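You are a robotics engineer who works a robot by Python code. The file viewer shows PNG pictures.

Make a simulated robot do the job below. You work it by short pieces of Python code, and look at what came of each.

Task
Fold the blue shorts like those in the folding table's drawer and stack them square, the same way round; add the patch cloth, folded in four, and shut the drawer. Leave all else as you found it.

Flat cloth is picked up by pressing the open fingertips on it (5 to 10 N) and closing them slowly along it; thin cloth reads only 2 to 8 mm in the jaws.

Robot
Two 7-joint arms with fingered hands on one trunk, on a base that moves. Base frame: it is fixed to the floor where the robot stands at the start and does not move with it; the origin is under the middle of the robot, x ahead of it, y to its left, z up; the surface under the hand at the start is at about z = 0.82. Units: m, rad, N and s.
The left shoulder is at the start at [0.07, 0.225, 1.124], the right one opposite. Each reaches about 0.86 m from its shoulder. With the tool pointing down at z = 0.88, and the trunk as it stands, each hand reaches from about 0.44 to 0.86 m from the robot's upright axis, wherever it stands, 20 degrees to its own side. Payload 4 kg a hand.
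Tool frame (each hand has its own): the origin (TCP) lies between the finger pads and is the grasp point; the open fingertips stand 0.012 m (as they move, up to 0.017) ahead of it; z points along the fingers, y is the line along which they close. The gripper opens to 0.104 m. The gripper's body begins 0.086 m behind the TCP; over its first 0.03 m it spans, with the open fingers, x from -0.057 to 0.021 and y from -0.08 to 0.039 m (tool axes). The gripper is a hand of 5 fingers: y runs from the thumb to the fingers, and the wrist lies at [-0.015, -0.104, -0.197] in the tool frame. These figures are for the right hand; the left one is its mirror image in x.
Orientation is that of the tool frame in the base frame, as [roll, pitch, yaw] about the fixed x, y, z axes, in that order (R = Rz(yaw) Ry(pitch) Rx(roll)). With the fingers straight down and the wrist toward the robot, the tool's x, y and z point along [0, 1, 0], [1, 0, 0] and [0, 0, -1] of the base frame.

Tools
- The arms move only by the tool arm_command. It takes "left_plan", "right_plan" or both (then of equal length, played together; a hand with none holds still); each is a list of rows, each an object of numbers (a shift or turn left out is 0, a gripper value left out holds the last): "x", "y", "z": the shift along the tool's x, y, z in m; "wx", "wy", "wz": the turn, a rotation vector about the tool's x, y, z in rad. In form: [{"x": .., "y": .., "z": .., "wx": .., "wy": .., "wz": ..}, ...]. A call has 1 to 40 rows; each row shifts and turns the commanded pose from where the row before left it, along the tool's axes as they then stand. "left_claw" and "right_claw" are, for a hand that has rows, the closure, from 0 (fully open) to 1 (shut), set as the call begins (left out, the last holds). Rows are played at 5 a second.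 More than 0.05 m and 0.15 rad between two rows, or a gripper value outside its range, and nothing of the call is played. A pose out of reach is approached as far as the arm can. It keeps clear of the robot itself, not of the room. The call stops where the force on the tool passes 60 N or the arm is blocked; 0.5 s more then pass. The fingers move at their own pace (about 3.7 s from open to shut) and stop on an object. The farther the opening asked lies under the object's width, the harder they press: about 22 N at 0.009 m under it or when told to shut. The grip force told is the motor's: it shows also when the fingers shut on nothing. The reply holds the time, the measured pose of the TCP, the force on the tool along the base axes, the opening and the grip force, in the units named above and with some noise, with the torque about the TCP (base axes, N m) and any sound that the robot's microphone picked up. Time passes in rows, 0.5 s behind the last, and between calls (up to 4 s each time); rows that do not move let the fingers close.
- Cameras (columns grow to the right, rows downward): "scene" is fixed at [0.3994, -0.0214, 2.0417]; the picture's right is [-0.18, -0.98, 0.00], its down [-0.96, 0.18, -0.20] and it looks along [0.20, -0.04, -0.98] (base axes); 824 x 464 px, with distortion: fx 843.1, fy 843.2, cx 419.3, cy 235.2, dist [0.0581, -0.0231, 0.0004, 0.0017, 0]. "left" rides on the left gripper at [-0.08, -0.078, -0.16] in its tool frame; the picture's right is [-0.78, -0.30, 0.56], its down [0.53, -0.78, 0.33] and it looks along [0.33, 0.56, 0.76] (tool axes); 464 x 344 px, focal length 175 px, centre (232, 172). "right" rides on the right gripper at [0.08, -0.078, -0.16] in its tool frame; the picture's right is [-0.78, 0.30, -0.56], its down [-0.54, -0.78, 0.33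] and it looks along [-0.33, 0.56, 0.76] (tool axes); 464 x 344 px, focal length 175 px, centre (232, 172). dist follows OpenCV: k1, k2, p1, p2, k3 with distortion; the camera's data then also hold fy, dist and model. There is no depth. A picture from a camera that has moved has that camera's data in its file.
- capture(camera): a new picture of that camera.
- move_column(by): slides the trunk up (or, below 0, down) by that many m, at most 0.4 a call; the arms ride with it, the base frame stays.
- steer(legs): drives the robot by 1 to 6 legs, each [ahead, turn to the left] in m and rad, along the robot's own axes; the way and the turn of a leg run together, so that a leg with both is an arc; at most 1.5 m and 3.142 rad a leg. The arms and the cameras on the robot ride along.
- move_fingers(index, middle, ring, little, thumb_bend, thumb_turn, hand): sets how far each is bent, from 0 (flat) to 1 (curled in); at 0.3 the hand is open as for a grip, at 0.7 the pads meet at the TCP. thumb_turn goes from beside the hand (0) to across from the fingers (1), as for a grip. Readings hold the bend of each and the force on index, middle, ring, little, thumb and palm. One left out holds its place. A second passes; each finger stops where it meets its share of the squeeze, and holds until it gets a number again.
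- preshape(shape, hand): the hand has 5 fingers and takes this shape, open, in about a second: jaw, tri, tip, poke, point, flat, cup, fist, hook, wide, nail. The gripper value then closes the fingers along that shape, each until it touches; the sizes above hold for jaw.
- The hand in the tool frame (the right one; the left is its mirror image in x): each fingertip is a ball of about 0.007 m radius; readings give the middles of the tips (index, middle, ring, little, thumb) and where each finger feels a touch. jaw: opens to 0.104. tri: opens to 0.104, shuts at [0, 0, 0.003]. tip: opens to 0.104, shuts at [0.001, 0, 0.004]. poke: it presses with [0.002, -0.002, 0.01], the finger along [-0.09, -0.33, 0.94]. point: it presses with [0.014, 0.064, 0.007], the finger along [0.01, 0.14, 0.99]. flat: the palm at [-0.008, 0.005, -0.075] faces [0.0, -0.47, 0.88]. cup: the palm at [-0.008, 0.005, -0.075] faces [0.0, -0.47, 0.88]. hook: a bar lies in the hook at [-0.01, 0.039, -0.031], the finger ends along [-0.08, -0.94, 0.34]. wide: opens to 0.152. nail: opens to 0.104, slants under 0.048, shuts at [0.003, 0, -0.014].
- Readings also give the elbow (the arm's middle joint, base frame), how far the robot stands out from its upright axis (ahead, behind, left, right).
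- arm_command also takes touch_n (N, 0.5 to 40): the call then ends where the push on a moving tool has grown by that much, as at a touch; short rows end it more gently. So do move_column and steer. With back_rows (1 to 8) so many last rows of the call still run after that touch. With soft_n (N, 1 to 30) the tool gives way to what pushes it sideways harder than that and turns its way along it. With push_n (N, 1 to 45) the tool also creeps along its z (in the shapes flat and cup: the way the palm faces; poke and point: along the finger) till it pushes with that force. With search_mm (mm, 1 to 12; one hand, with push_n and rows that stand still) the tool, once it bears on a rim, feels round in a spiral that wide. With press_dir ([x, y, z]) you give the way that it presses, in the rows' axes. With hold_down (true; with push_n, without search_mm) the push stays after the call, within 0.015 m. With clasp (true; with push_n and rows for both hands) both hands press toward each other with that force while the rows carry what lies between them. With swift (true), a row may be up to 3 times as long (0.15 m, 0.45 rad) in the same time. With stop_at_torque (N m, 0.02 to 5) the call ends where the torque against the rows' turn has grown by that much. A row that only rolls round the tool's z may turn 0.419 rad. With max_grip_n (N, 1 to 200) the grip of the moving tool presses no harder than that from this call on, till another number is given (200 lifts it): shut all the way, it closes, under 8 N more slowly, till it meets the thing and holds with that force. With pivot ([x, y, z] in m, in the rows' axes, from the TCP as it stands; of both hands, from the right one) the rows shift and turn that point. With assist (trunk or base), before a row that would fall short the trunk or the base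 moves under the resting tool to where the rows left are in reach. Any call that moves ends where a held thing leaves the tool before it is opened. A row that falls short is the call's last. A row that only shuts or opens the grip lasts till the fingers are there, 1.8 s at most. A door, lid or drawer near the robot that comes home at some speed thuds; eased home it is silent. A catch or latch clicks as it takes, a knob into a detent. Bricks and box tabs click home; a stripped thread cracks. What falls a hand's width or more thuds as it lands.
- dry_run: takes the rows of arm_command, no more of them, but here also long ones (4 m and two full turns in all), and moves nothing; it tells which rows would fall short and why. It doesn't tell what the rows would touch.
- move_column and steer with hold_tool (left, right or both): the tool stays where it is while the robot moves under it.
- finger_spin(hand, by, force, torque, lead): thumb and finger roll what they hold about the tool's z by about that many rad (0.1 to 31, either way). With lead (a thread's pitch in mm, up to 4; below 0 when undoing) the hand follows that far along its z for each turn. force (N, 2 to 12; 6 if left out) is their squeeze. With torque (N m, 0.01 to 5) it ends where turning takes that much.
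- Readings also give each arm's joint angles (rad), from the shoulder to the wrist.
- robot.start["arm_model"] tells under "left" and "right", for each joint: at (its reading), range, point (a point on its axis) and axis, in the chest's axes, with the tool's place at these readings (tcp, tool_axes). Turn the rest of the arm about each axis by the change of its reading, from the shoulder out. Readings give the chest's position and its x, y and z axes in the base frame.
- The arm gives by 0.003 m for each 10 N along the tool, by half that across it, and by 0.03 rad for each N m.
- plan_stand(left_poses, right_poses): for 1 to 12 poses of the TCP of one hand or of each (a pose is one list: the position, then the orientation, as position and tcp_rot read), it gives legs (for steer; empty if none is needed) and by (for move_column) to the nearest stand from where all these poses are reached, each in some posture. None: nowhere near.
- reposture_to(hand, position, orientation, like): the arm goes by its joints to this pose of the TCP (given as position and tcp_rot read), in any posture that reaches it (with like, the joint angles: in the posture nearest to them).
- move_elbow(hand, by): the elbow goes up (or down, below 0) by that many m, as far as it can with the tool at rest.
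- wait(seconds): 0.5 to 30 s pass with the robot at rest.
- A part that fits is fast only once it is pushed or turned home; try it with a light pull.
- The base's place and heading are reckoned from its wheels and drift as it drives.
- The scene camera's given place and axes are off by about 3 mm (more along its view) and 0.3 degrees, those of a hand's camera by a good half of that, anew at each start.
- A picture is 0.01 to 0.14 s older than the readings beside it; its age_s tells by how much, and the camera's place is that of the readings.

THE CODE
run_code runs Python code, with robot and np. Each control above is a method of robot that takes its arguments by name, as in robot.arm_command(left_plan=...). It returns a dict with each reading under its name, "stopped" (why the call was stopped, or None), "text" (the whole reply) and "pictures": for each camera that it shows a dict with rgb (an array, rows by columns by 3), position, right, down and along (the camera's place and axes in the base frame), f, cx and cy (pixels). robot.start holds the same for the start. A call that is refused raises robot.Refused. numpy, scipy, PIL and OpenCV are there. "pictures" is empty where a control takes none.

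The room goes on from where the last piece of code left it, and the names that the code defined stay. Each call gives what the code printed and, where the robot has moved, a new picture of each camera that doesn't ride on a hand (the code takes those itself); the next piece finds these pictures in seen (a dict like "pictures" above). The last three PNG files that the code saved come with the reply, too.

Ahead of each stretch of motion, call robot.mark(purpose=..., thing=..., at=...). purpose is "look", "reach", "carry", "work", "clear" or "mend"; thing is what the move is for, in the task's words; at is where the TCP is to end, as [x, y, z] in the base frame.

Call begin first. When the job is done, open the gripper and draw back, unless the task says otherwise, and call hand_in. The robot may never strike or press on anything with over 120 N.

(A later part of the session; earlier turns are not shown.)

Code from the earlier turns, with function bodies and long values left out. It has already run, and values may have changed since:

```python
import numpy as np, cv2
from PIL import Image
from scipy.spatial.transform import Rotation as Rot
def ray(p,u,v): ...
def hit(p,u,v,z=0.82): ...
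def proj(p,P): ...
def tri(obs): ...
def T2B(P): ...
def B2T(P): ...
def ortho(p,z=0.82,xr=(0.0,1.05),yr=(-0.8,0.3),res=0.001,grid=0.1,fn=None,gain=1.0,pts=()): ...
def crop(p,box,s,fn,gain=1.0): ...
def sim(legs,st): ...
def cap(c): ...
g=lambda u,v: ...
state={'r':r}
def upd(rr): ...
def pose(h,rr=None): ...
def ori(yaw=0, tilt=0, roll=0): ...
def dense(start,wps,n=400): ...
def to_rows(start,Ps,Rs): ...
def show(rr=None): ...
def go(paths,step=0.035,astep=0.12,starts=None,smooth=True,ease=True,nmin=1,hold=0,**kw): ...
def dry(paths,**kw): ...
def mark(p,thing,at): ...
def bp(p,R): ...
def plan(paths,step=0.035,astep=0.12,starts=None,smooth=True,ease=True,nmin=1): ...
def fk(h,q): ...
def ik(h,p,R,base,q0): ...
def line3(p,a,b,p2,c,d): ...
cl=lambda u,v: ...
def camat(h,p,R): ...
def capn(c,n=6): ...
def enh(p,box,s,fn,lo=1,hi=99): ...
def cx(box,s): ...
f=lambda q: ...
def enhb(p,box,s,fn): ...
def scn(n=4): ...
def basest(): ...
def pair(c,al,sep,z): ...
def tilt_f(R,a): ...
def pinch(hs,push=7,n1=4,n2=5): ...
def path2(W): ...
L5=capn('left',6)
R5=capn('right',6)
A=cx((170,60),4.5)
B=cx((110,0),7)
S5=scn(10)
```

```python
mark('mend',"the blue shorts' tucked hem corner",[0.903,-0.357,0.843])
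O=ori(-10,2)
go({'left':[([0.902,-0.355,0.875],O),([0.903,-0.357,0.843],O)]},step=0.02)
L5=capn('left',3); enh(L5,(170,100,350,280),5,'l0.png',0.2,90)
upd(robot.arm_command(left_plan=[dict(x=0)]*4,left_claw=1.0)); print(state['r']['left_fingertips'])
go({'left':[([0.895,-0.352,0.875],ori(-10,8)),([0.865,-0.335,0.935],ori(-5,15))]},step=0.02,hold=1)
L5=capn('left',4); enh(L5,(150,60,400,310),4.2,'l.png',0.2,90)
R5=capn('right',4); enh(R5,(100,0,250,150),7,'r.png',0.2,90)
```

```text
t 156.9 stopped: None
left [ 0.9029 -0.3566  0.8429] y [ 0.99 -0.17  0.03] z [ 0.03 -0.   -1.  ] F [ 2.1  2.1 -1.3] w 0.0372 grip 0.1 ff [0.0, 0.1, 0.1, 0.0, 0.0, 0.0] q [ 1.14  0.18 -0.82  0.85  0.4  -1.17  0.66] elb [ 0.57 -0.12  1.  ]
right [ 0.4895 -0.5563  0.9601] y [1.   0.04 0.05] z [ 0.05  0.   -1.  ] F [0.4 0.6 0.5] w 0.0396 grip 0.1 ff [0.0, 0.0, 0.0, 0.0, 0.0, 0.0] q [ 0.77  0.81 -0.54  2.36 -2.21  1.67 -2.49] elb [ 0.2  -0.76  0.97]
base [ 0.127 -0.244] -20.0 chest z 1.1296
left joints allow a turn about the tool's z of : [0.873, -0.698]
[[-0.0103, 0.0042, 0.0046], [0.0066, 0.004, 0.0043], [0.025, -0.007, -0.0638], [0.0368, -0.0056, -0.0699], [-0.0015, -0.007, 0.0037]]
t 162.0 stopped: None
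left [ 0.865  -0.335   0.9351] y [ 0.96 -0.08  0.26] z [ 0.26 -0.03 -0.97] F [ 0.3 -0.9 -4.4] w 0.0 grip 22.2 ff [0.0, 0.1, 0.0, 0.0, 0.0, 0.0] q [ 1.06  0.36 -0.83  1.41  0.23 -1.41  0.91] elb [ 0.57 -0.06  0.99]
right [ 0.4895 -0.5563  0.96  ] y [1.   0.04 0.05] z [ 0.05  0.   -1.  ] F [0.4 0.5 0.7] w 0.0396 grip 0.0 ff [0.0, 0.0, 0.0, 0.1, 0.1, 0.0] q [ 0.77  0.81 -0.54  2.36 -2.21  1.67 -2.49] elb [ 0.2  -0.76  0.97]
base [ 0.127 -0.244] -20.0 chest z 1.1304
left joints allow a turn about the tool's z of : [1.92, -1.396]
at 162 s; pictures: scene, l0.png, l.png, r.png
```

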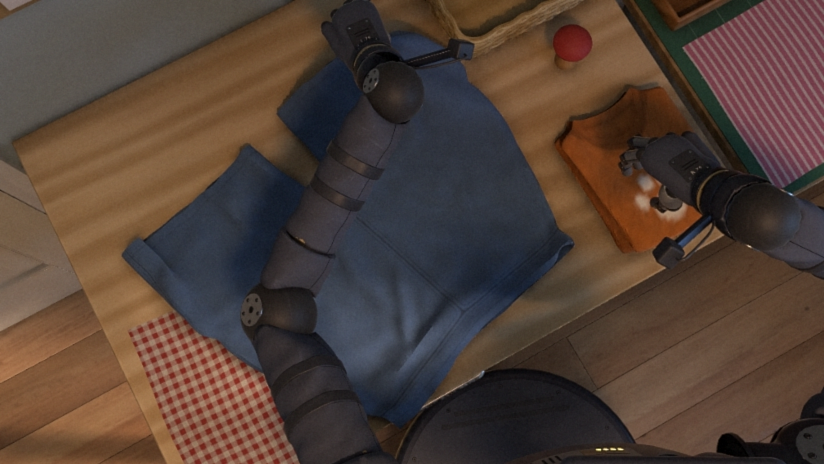

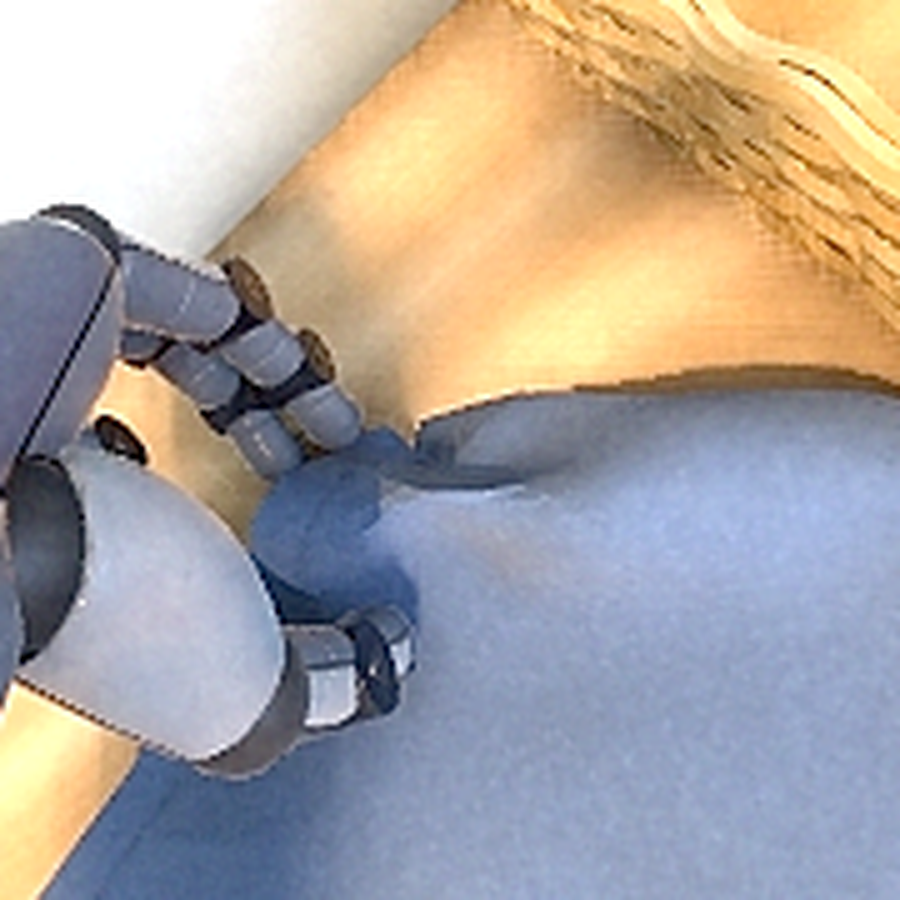

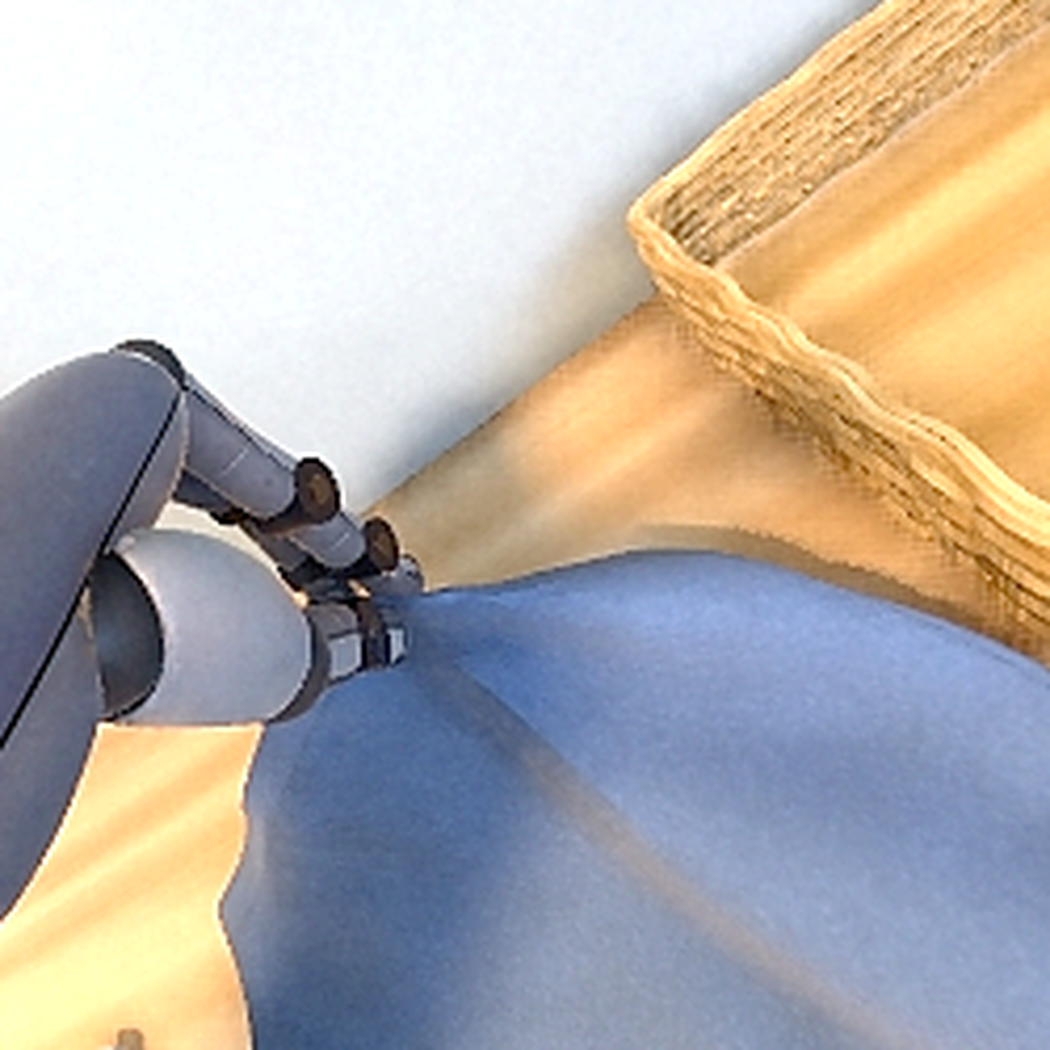

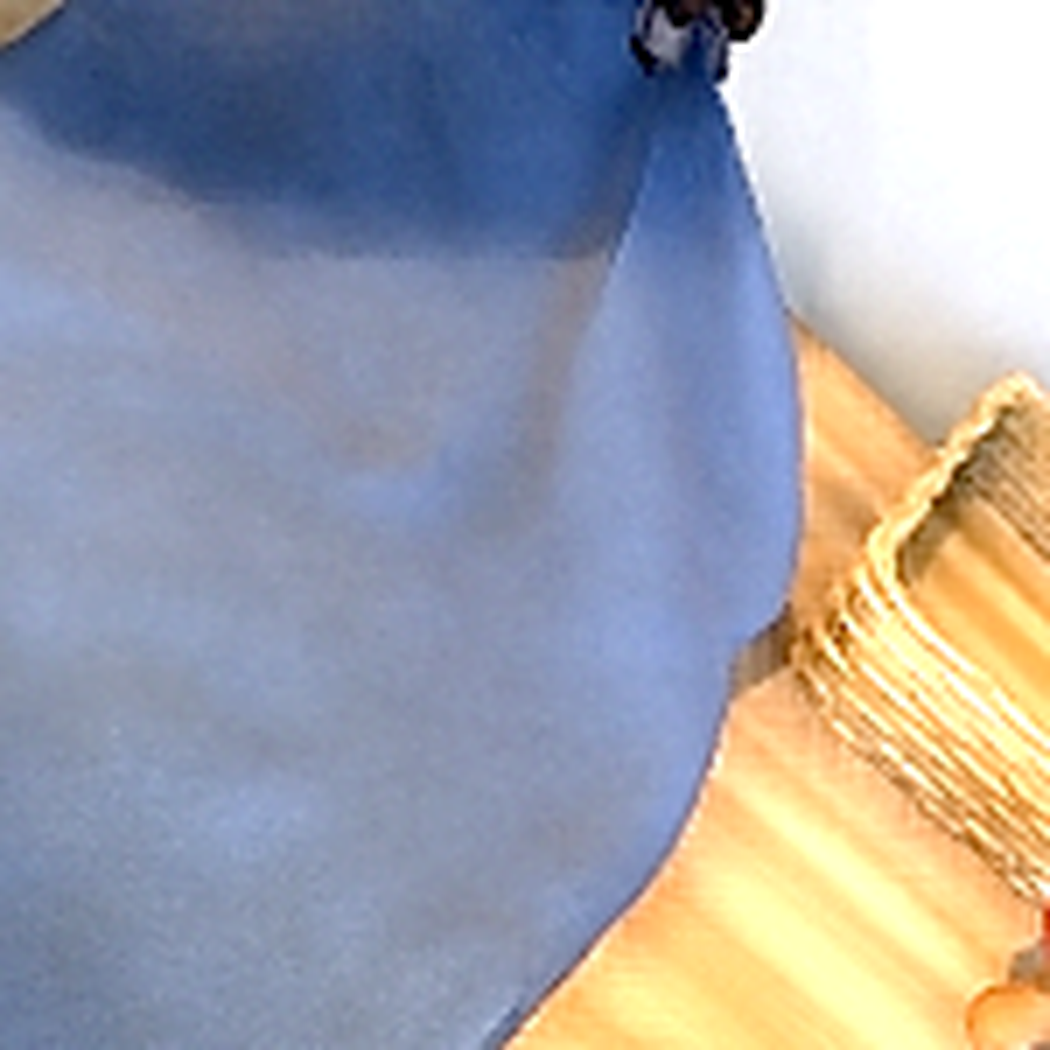

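```python
L5=capn('left',16)
def hp(p,box,s,fn,k=4):
    im=p['rgb'][box[1]:box[3],box[0]:box[2]].astype(np.float32)
    big=cv2.resize(im,None,fx=s,fy=s,interpolation=cv2.INTER_CUBIC)
    m=(big[...,2]>big[...,0]-2).astype(np.float32); m=cv2.erode(m,np.ones((int(s*1.5),int(s*1.5))))
    gr=big.mean(-1); bl=cv2.GaussianBlur(gr*m,(0,0),s*4)/np.maximum(cv2.GaussianBlur(m,(0,0),s*4),1e-3)
    o=np.clip(140+(gr-bl)/np.maximum(bl,1)*255*k,0,255)
    out=np.where(m[...,None]>0,o[...,None]*np.ones(3),big)
    Image.fromarray(np.clip(out,0,255).astype(np.uint8)).save(fn)
hp(L5,(190,150,464,344),4.5,'l.png',3)
S5=scn(10); enh(S5,(260,0,500,130),5,'s.png',0.2,85)
```

```text
at 162 s; pictures: l.png, s.png
```

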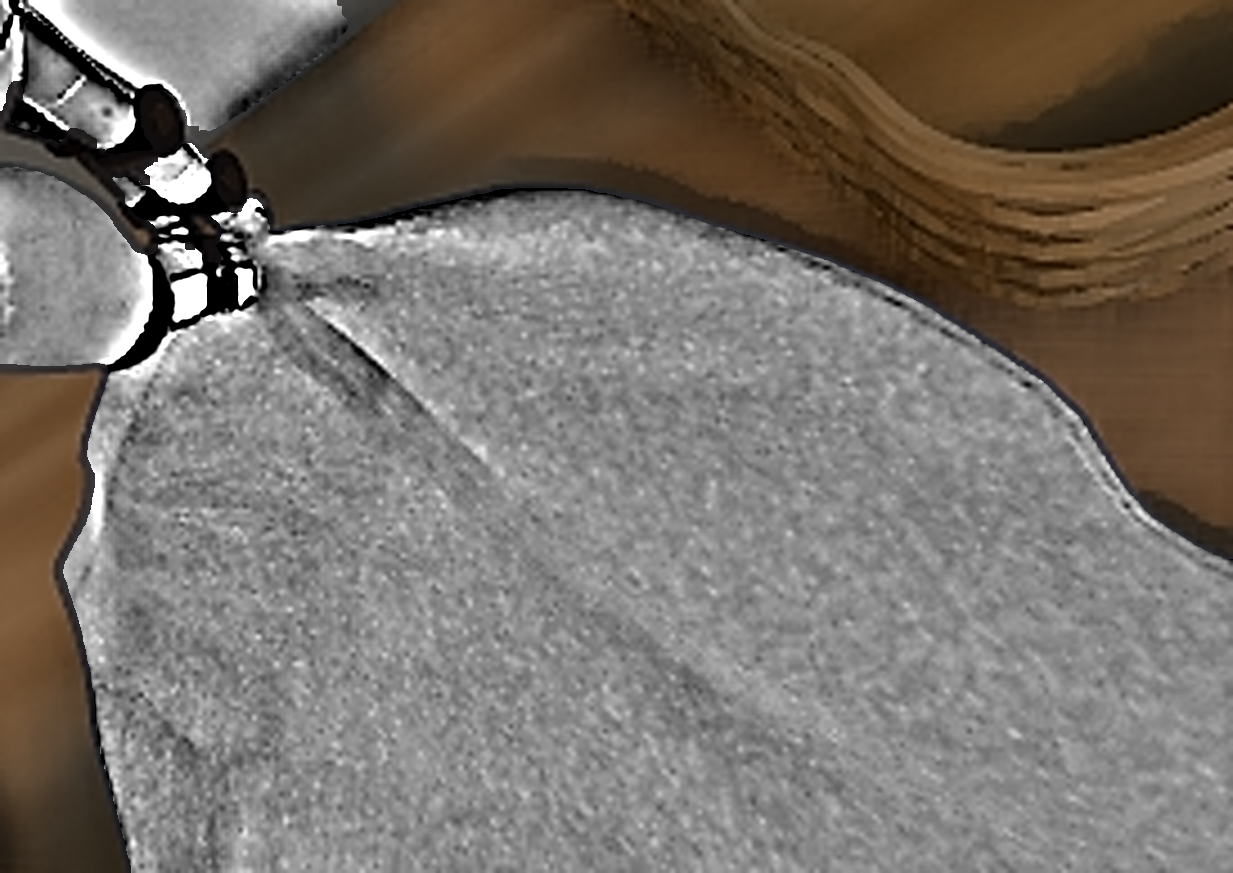

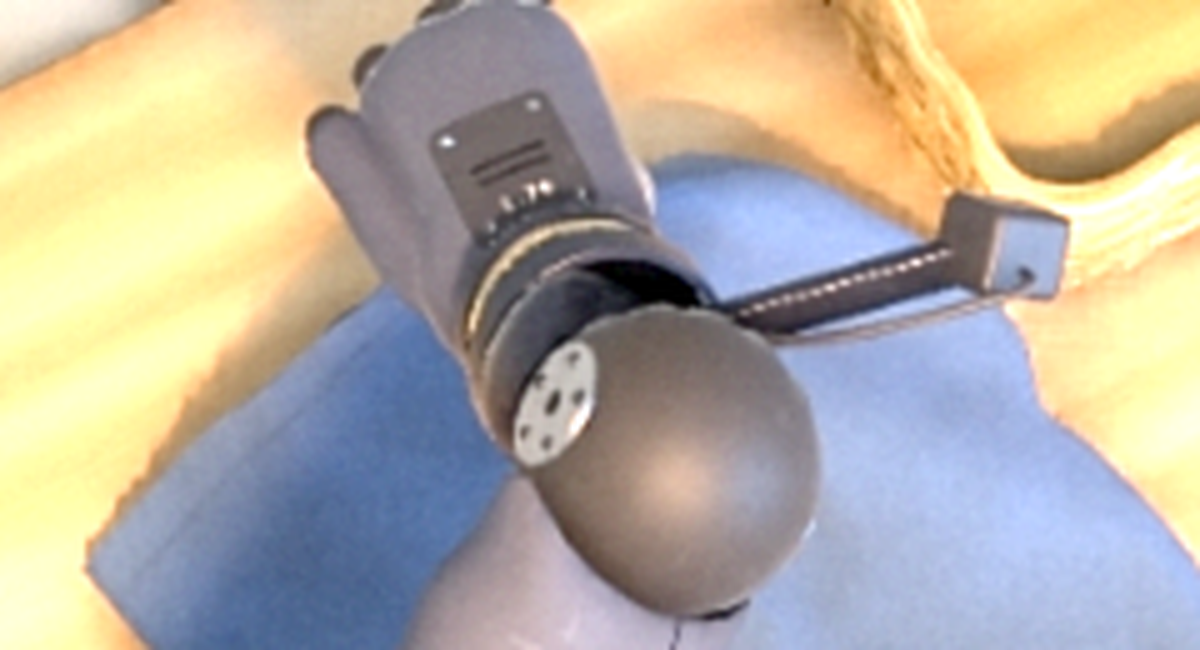

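```python
go({'left':[([0.82,-0.305,0.975],ori(-25,30)),([0.77,-0.27,0.955],ori(-50,40)),([0.745,-0.25,0.915],ori(-60,42))]},step=0.025,hold=1)
S5=scn(10); enh(S5,(260,40,520,190),5,'s.png',0.2,85)
L5=capn('left',4); enh(L5,(150,60,450,310),4,'l.png',0.2,90)
R5=capn('right',4); enh(R5,(80,0,230,150),7,'r.png',0.2,90)
```

```text
t 164.9 stopped: None
left [ 0.7451 -0.25    0.916 ] y [ 0.38 -0.64  0.67] z [ 0.34 -0.58 -0.74] F [ 1.4  0.4 -1.9] w 0.0 grip 22.0 ff [0.0, 0.0, 0.1, 0.0, 0.0, 0.0] q [ 1.09  1.22 -1.42  1.88  1.15  0.04  0.16] elb [0.48 0.19 1.07]
right [ 0.4895 -0.5561  0.96  ] y [1.   0.04 0.05] z [ 0.05  0.   -1.  ] F [0.5 0.9 0.8] w 0.0396 grip 0.0 ff [0.0, 0.0, 0.0, 0.0, 0.0, 0.0] q [ 0.77  0.81 -0.54  2.36 -2.21  1.67 -2.49] elb [ 0.2  -0.76  0.97]
base [ 0.127 -0.244] -20.0 chest z 1.1306
left joints allow a turn about the tool's z of : [0.0, 0.0]
at 166 s; pictures: scene, s.png, l.png, r.png
```

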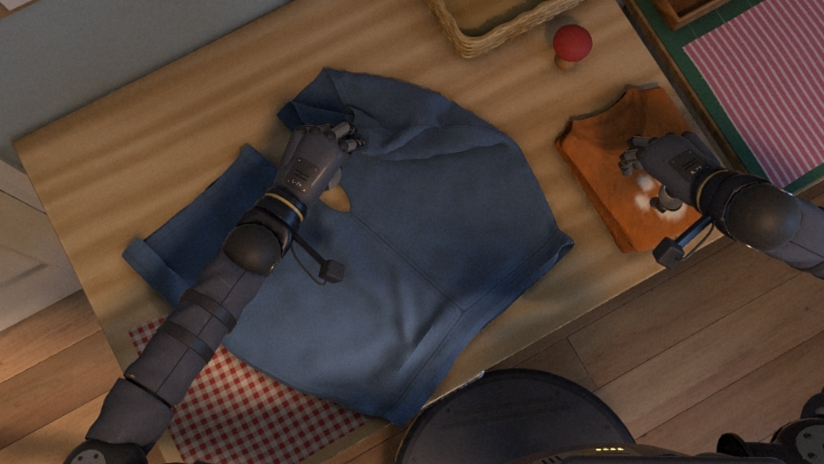

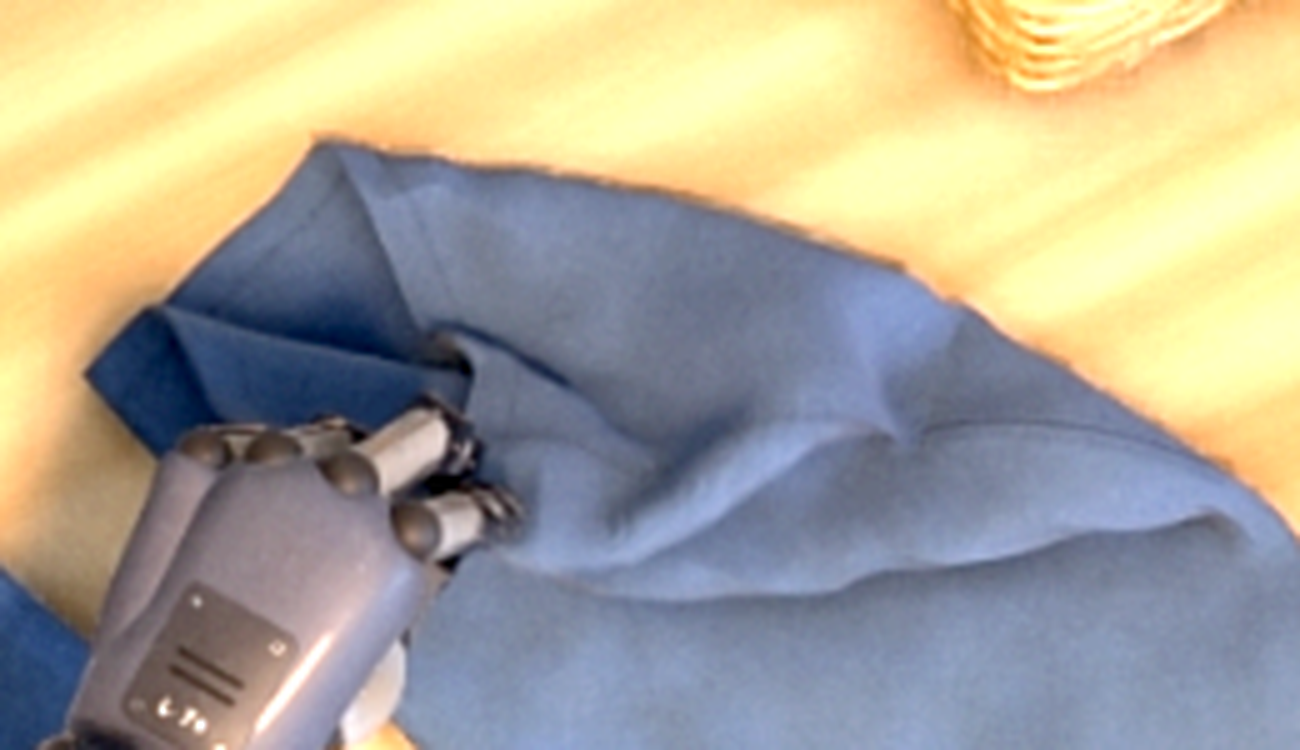

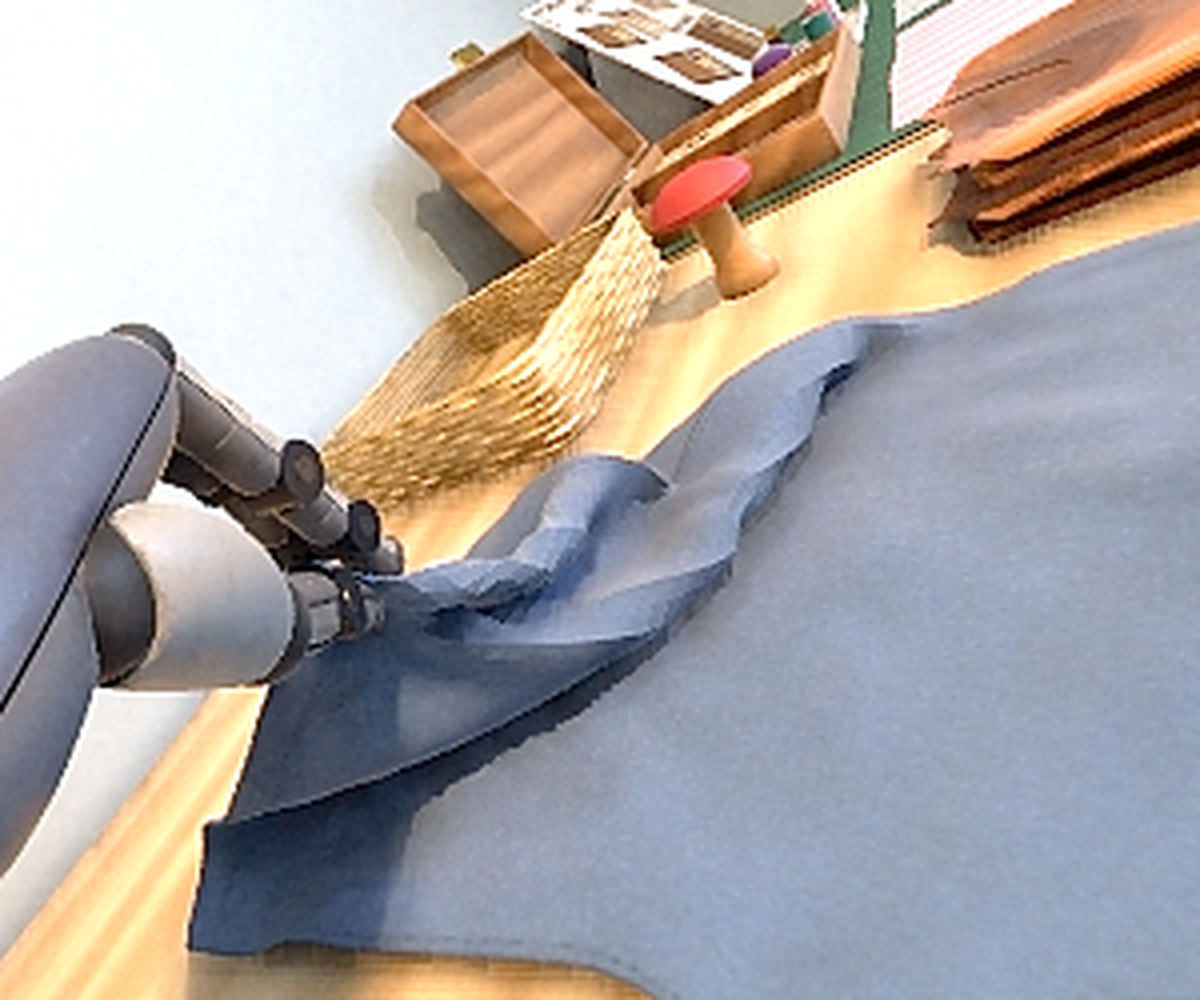

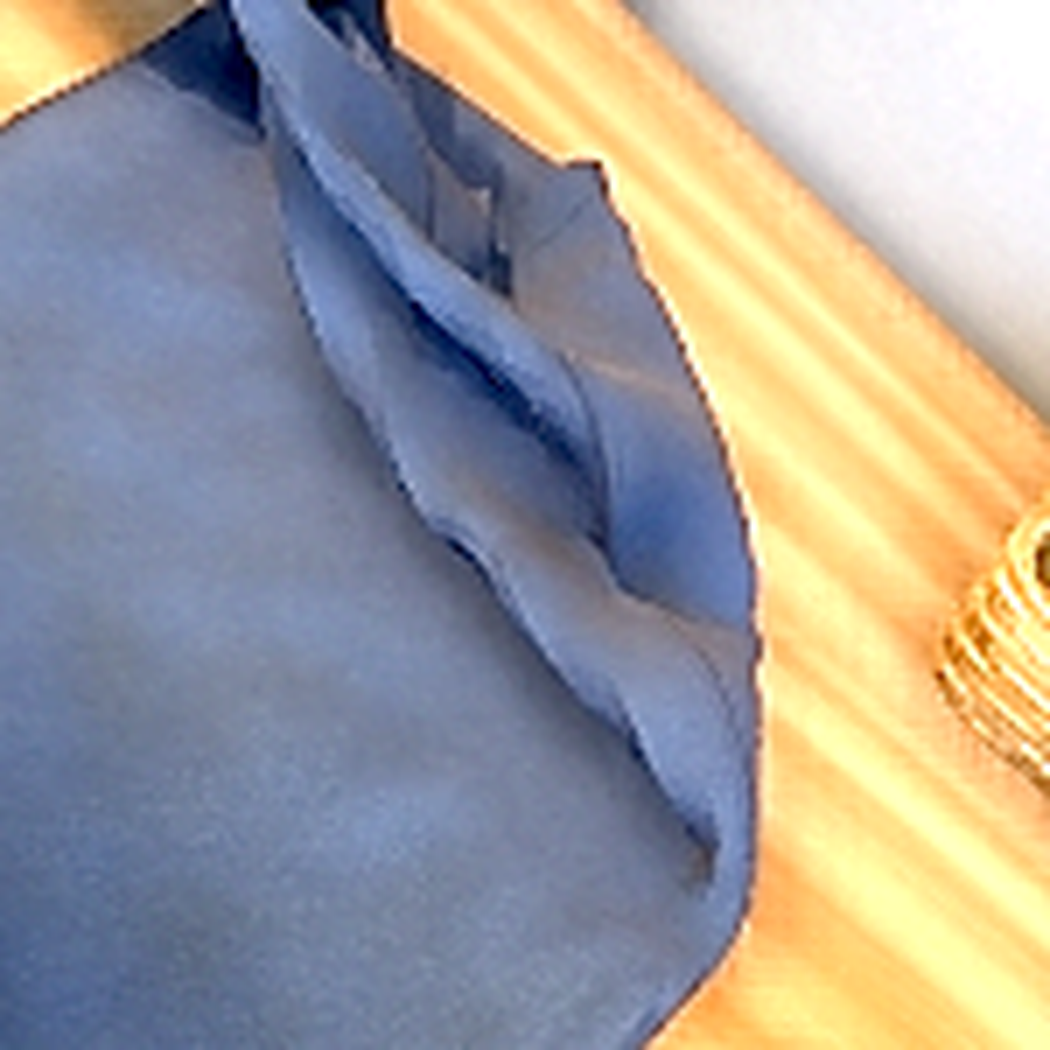

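```python
S5=scn(24); hp(S5,(295,60,515,175),6,'s.png',3)
L5=capn('left',16); hp(L5,(225,125,385,275),7.5,'l.png',2.5)
R5=capn('right',16); hp(R5,(100,0,200,130),8,'r.png',2.5)
```

```text
at 166 s; pictures: s.png, l.png, r.png
```

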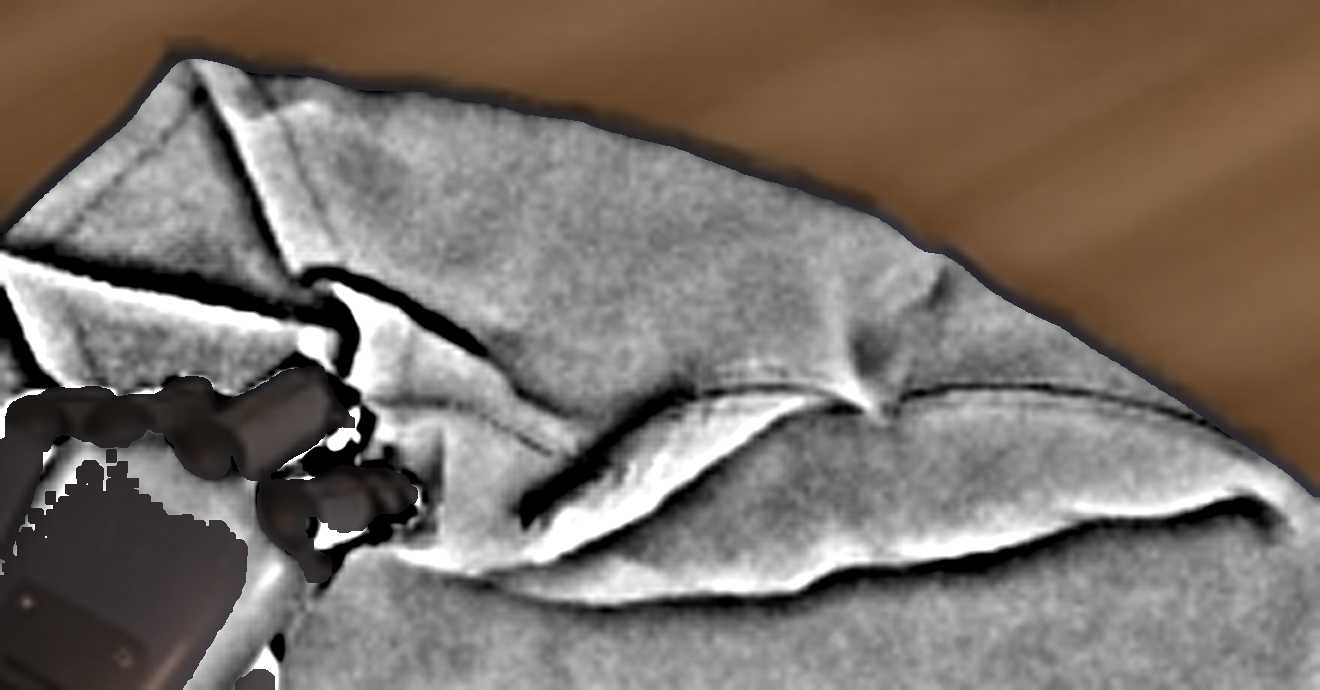

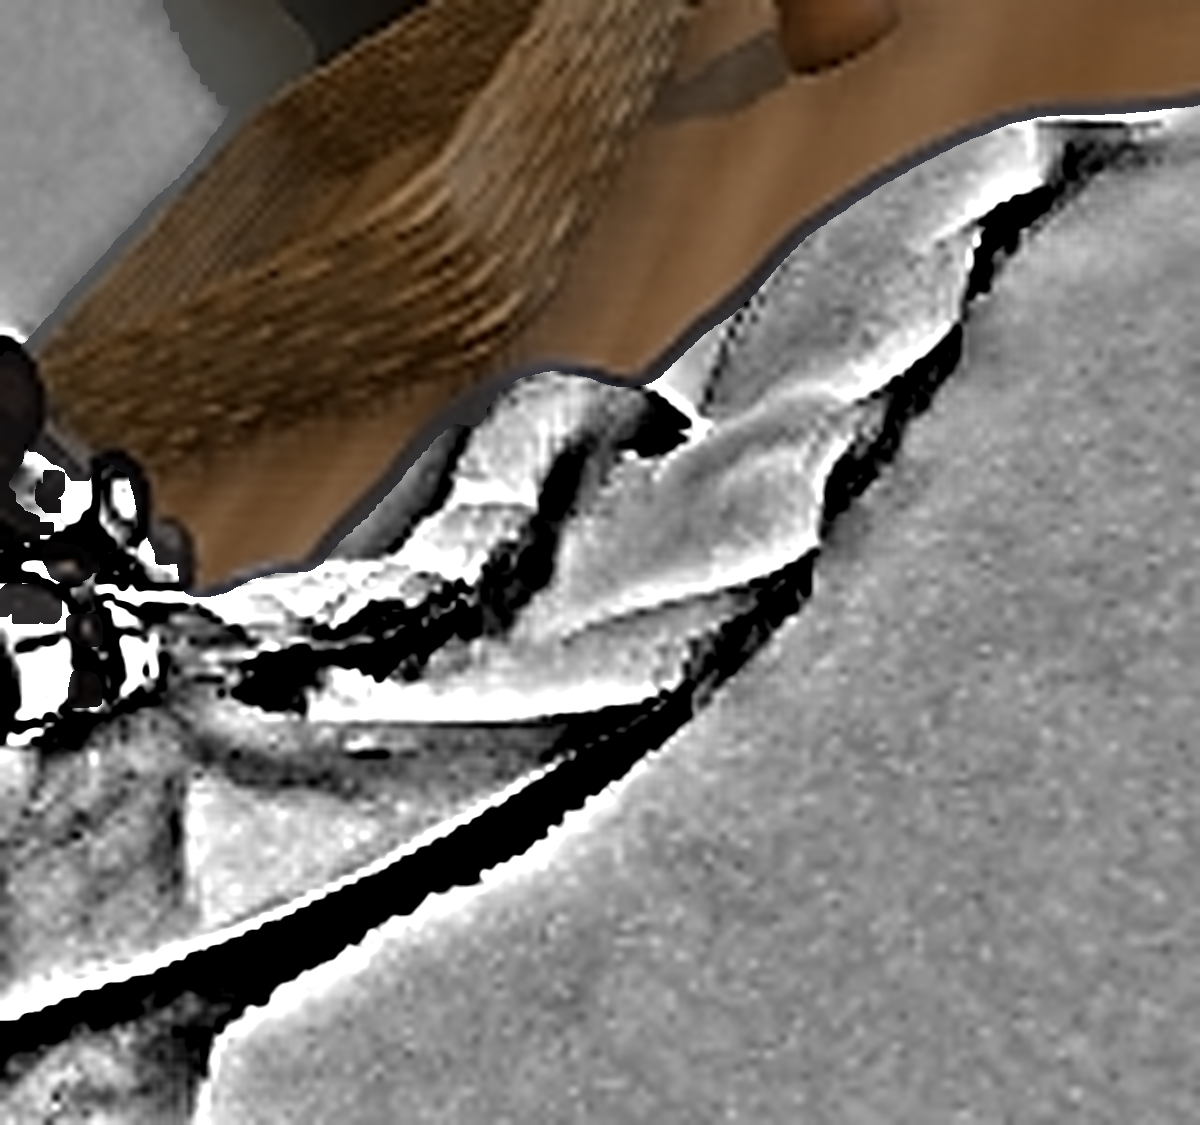

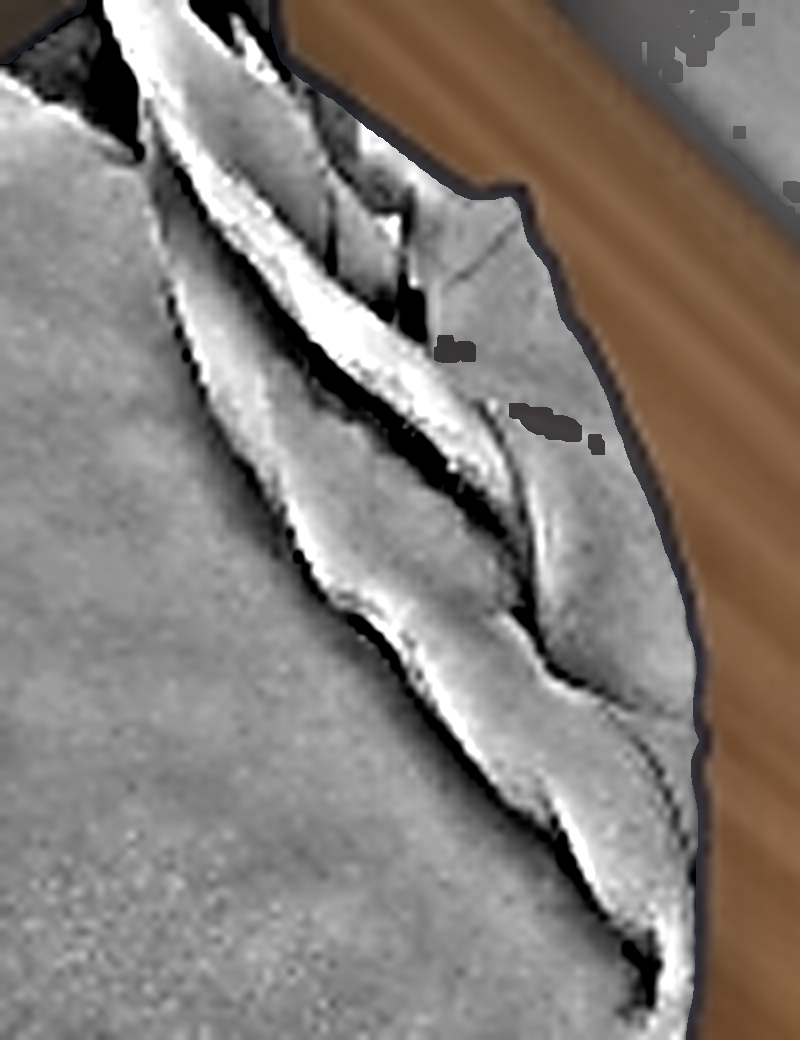

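```python
uax=np.array([np.cos(np.radians(18)),np.sin(np.radians(18)),0])
def rolled(R,a,ax=uax): return Rot.from_rotvec(np.array(ax)*np.radians(a)).as_matrix()@R
P={'left':[([0.79,-0.283,0.965],ori(-42,38)),([0.87,-0.342,0.948],rolled(ori(-20,22),-28)),([0.918,-0.378,0.895],rolled(ori(-10,14),-42)),([0.926,-0.386,0.856],rolled(ori(-10,12),-45))]}
pl=plan(P,step=0.022); t=robot.dry_run(**pl)['text']; print(t)
if 'every row is in reach' in t:
    mark('mend',"the blue shorts' hem corner",[0.926,-0.386,0.856])
    go(P,step=0.022,hold=1)
    L5=capn('left',4); enh(L5,(150,60,450,310),4,'l.png',0.2,90)
    R5=capn('right',4); enh(R5,(100,0,250,150),7,'r.png',0.2,90)
    S5=scn(6); enh(S5,(260,0,520,150),5,'s.png',0.2,85)
```

```text
every row is in reach
left fingertips at the last pose, as now bent (base frame): [[1.003, -0.082, 0.86], [1.005, -0.066, 0.849], [0.957, -0.021, 0.879], [0.953, -0.01, 0.874], [0.997, -0.075, 0.849]]
t 169.1 stopped: None
left [ 0.924  -0.3863  0.8552] y [0.88 0.1  0.47] z [ 0.41 -0.67 -0.62] F [-0.3  1.5 -2.9] w 0.0 grip 21.8 ff [0.1, 0.1, 0.0, 0.0, 0.0, 0.0] q [ 0.71  0.2  -0.43  1.1   0.1  -0.37  1.02] elb [ 0.5  -0.08  0.9 ]
right [ 0.4894 -0.5563  0.9601] y [1.   0.04 0.05] z [ 0.05  0.   -1.  ] F [0.4 0.6 1. ] w 0.0396 grip 0.1 ff [0.0, 0.0, 0.0, 0.0, 0.0, 0.0] q [ 0.77  0.81 -0.54  2.36 -2.21  1.67 -2.49] elb [ 0.2  -0.76  0.97]
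base [ 0.127 -0.244] -20.0 chest z 1.1293
left joints allow a turn about the tool's z of : [1.222, -1.92]
at 169 s; pictures: scene, l.png, r.png, s.png
```

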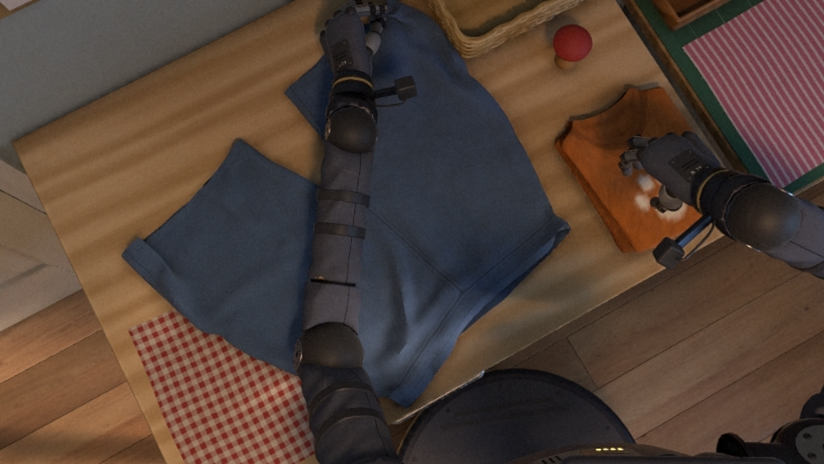

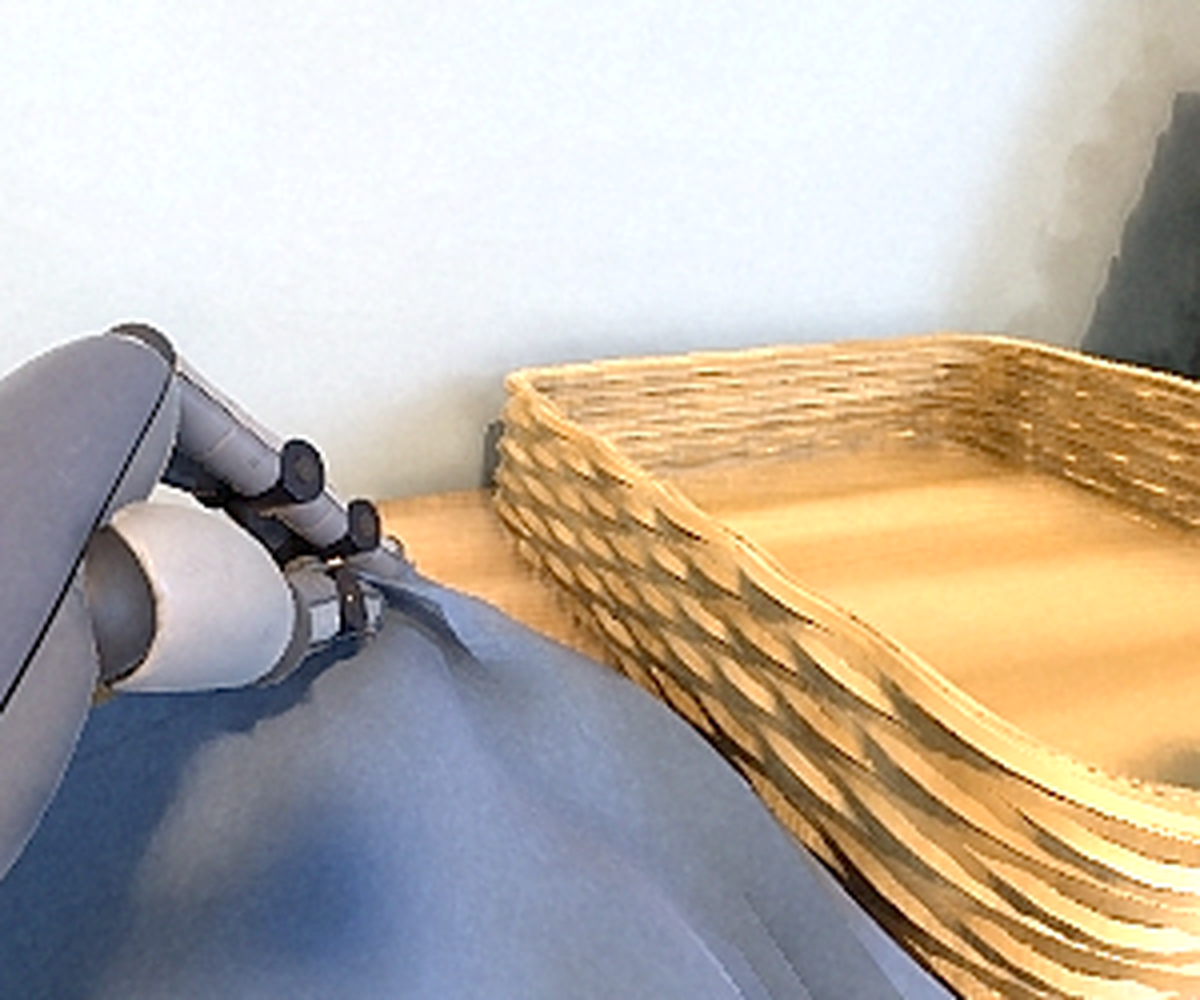

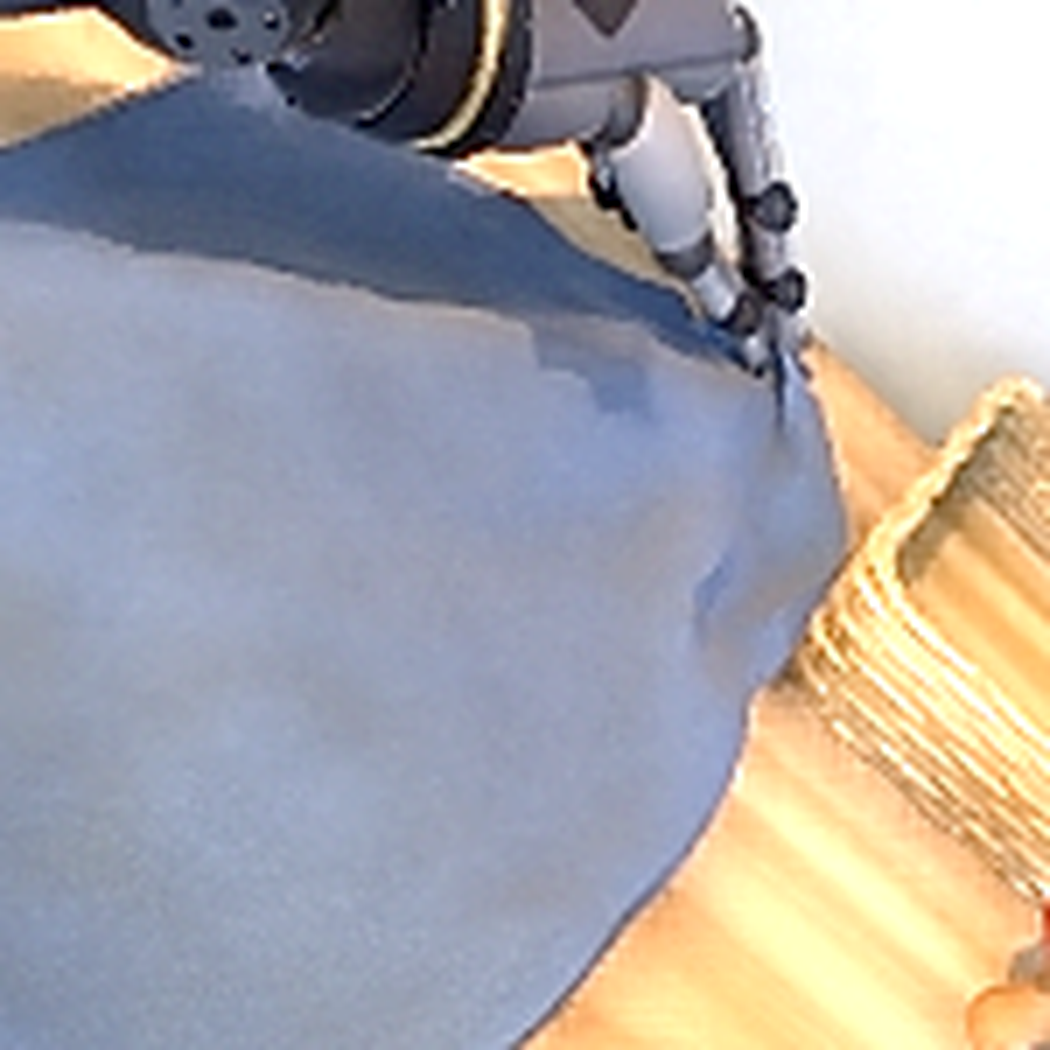

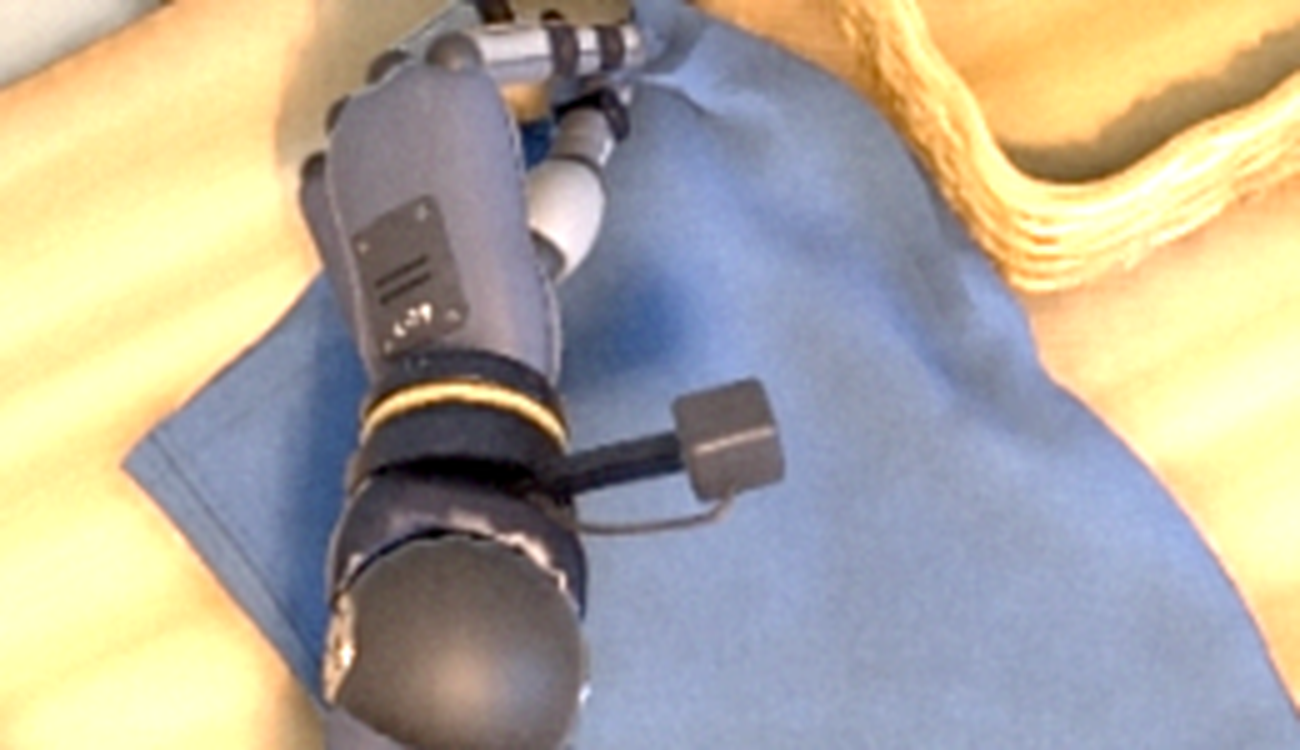

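```python
mark('clear',"the blue shorts' hem corner",[0.80,0.05,0.95])
upd(robot.arm_command(left_plan=[dict(x=0)]*2,left_claw=0.66))
go({'left':[([0.915,-0.365,0.885],rolled(ori(-10,12),-38)),([0.87,-0.27,0.935],ori(-12,10))]},step=0.03,astep=0.14)
L5=capn('left',4); enh(L5,(150,40,450,290),4,'l.png',0.2,90)
ortho(L5,z=0.828,xr=(0.72,1.02),yr=(-0.52,-0.22),res=0.0003,fn='c.png',gain=1.6,grid=0.02)
S5=scn(6); ortho(S5,z=0.826,xr=(0.33,1.0),yr=(-0.55,0.2),res=0.0007,fn='s.png',gain=1.8,grid=0.05);
```

```text
t 172.5 stopped: None
left [ 0.8704 -0.2694  0.9349] y [ 0.96 -0.21  0.17] z [ 0.17 -0.03 -0.99] F [ 1.3  0.3 -1.9] w 0.0344 grip 0.0 ff [0.0, 0.0, 0.0, 0.0, 0.1, 0.0] q [ 1.    0.49 -0.67  1.46  0.42 -1.39  0.64] elb [ 0.56 -0.01  0.98]
right [ 0.4895 -0.5563  0.96  ] y [1.   0.04 0.05] z [ 0.05  0.   -1.  ] F [0.8 0.6 0.6] w 0.0396 grip 0.1 ff [0.0, 0.0, 0.0, 0.0, 0.1, 0.0] q [ 0.77  0.81 -0.54  2.36 -2.21  1.67 -2.49] elb [ 0.2  -0.76  0.97]
base [ 0.127 -0.244] -20.0 chest z 1.1306
left joints allow a turn about the tool's z of : [1.745, -1.745]
at 172 s; pictures: scene, l.png, c.png, s.png
```

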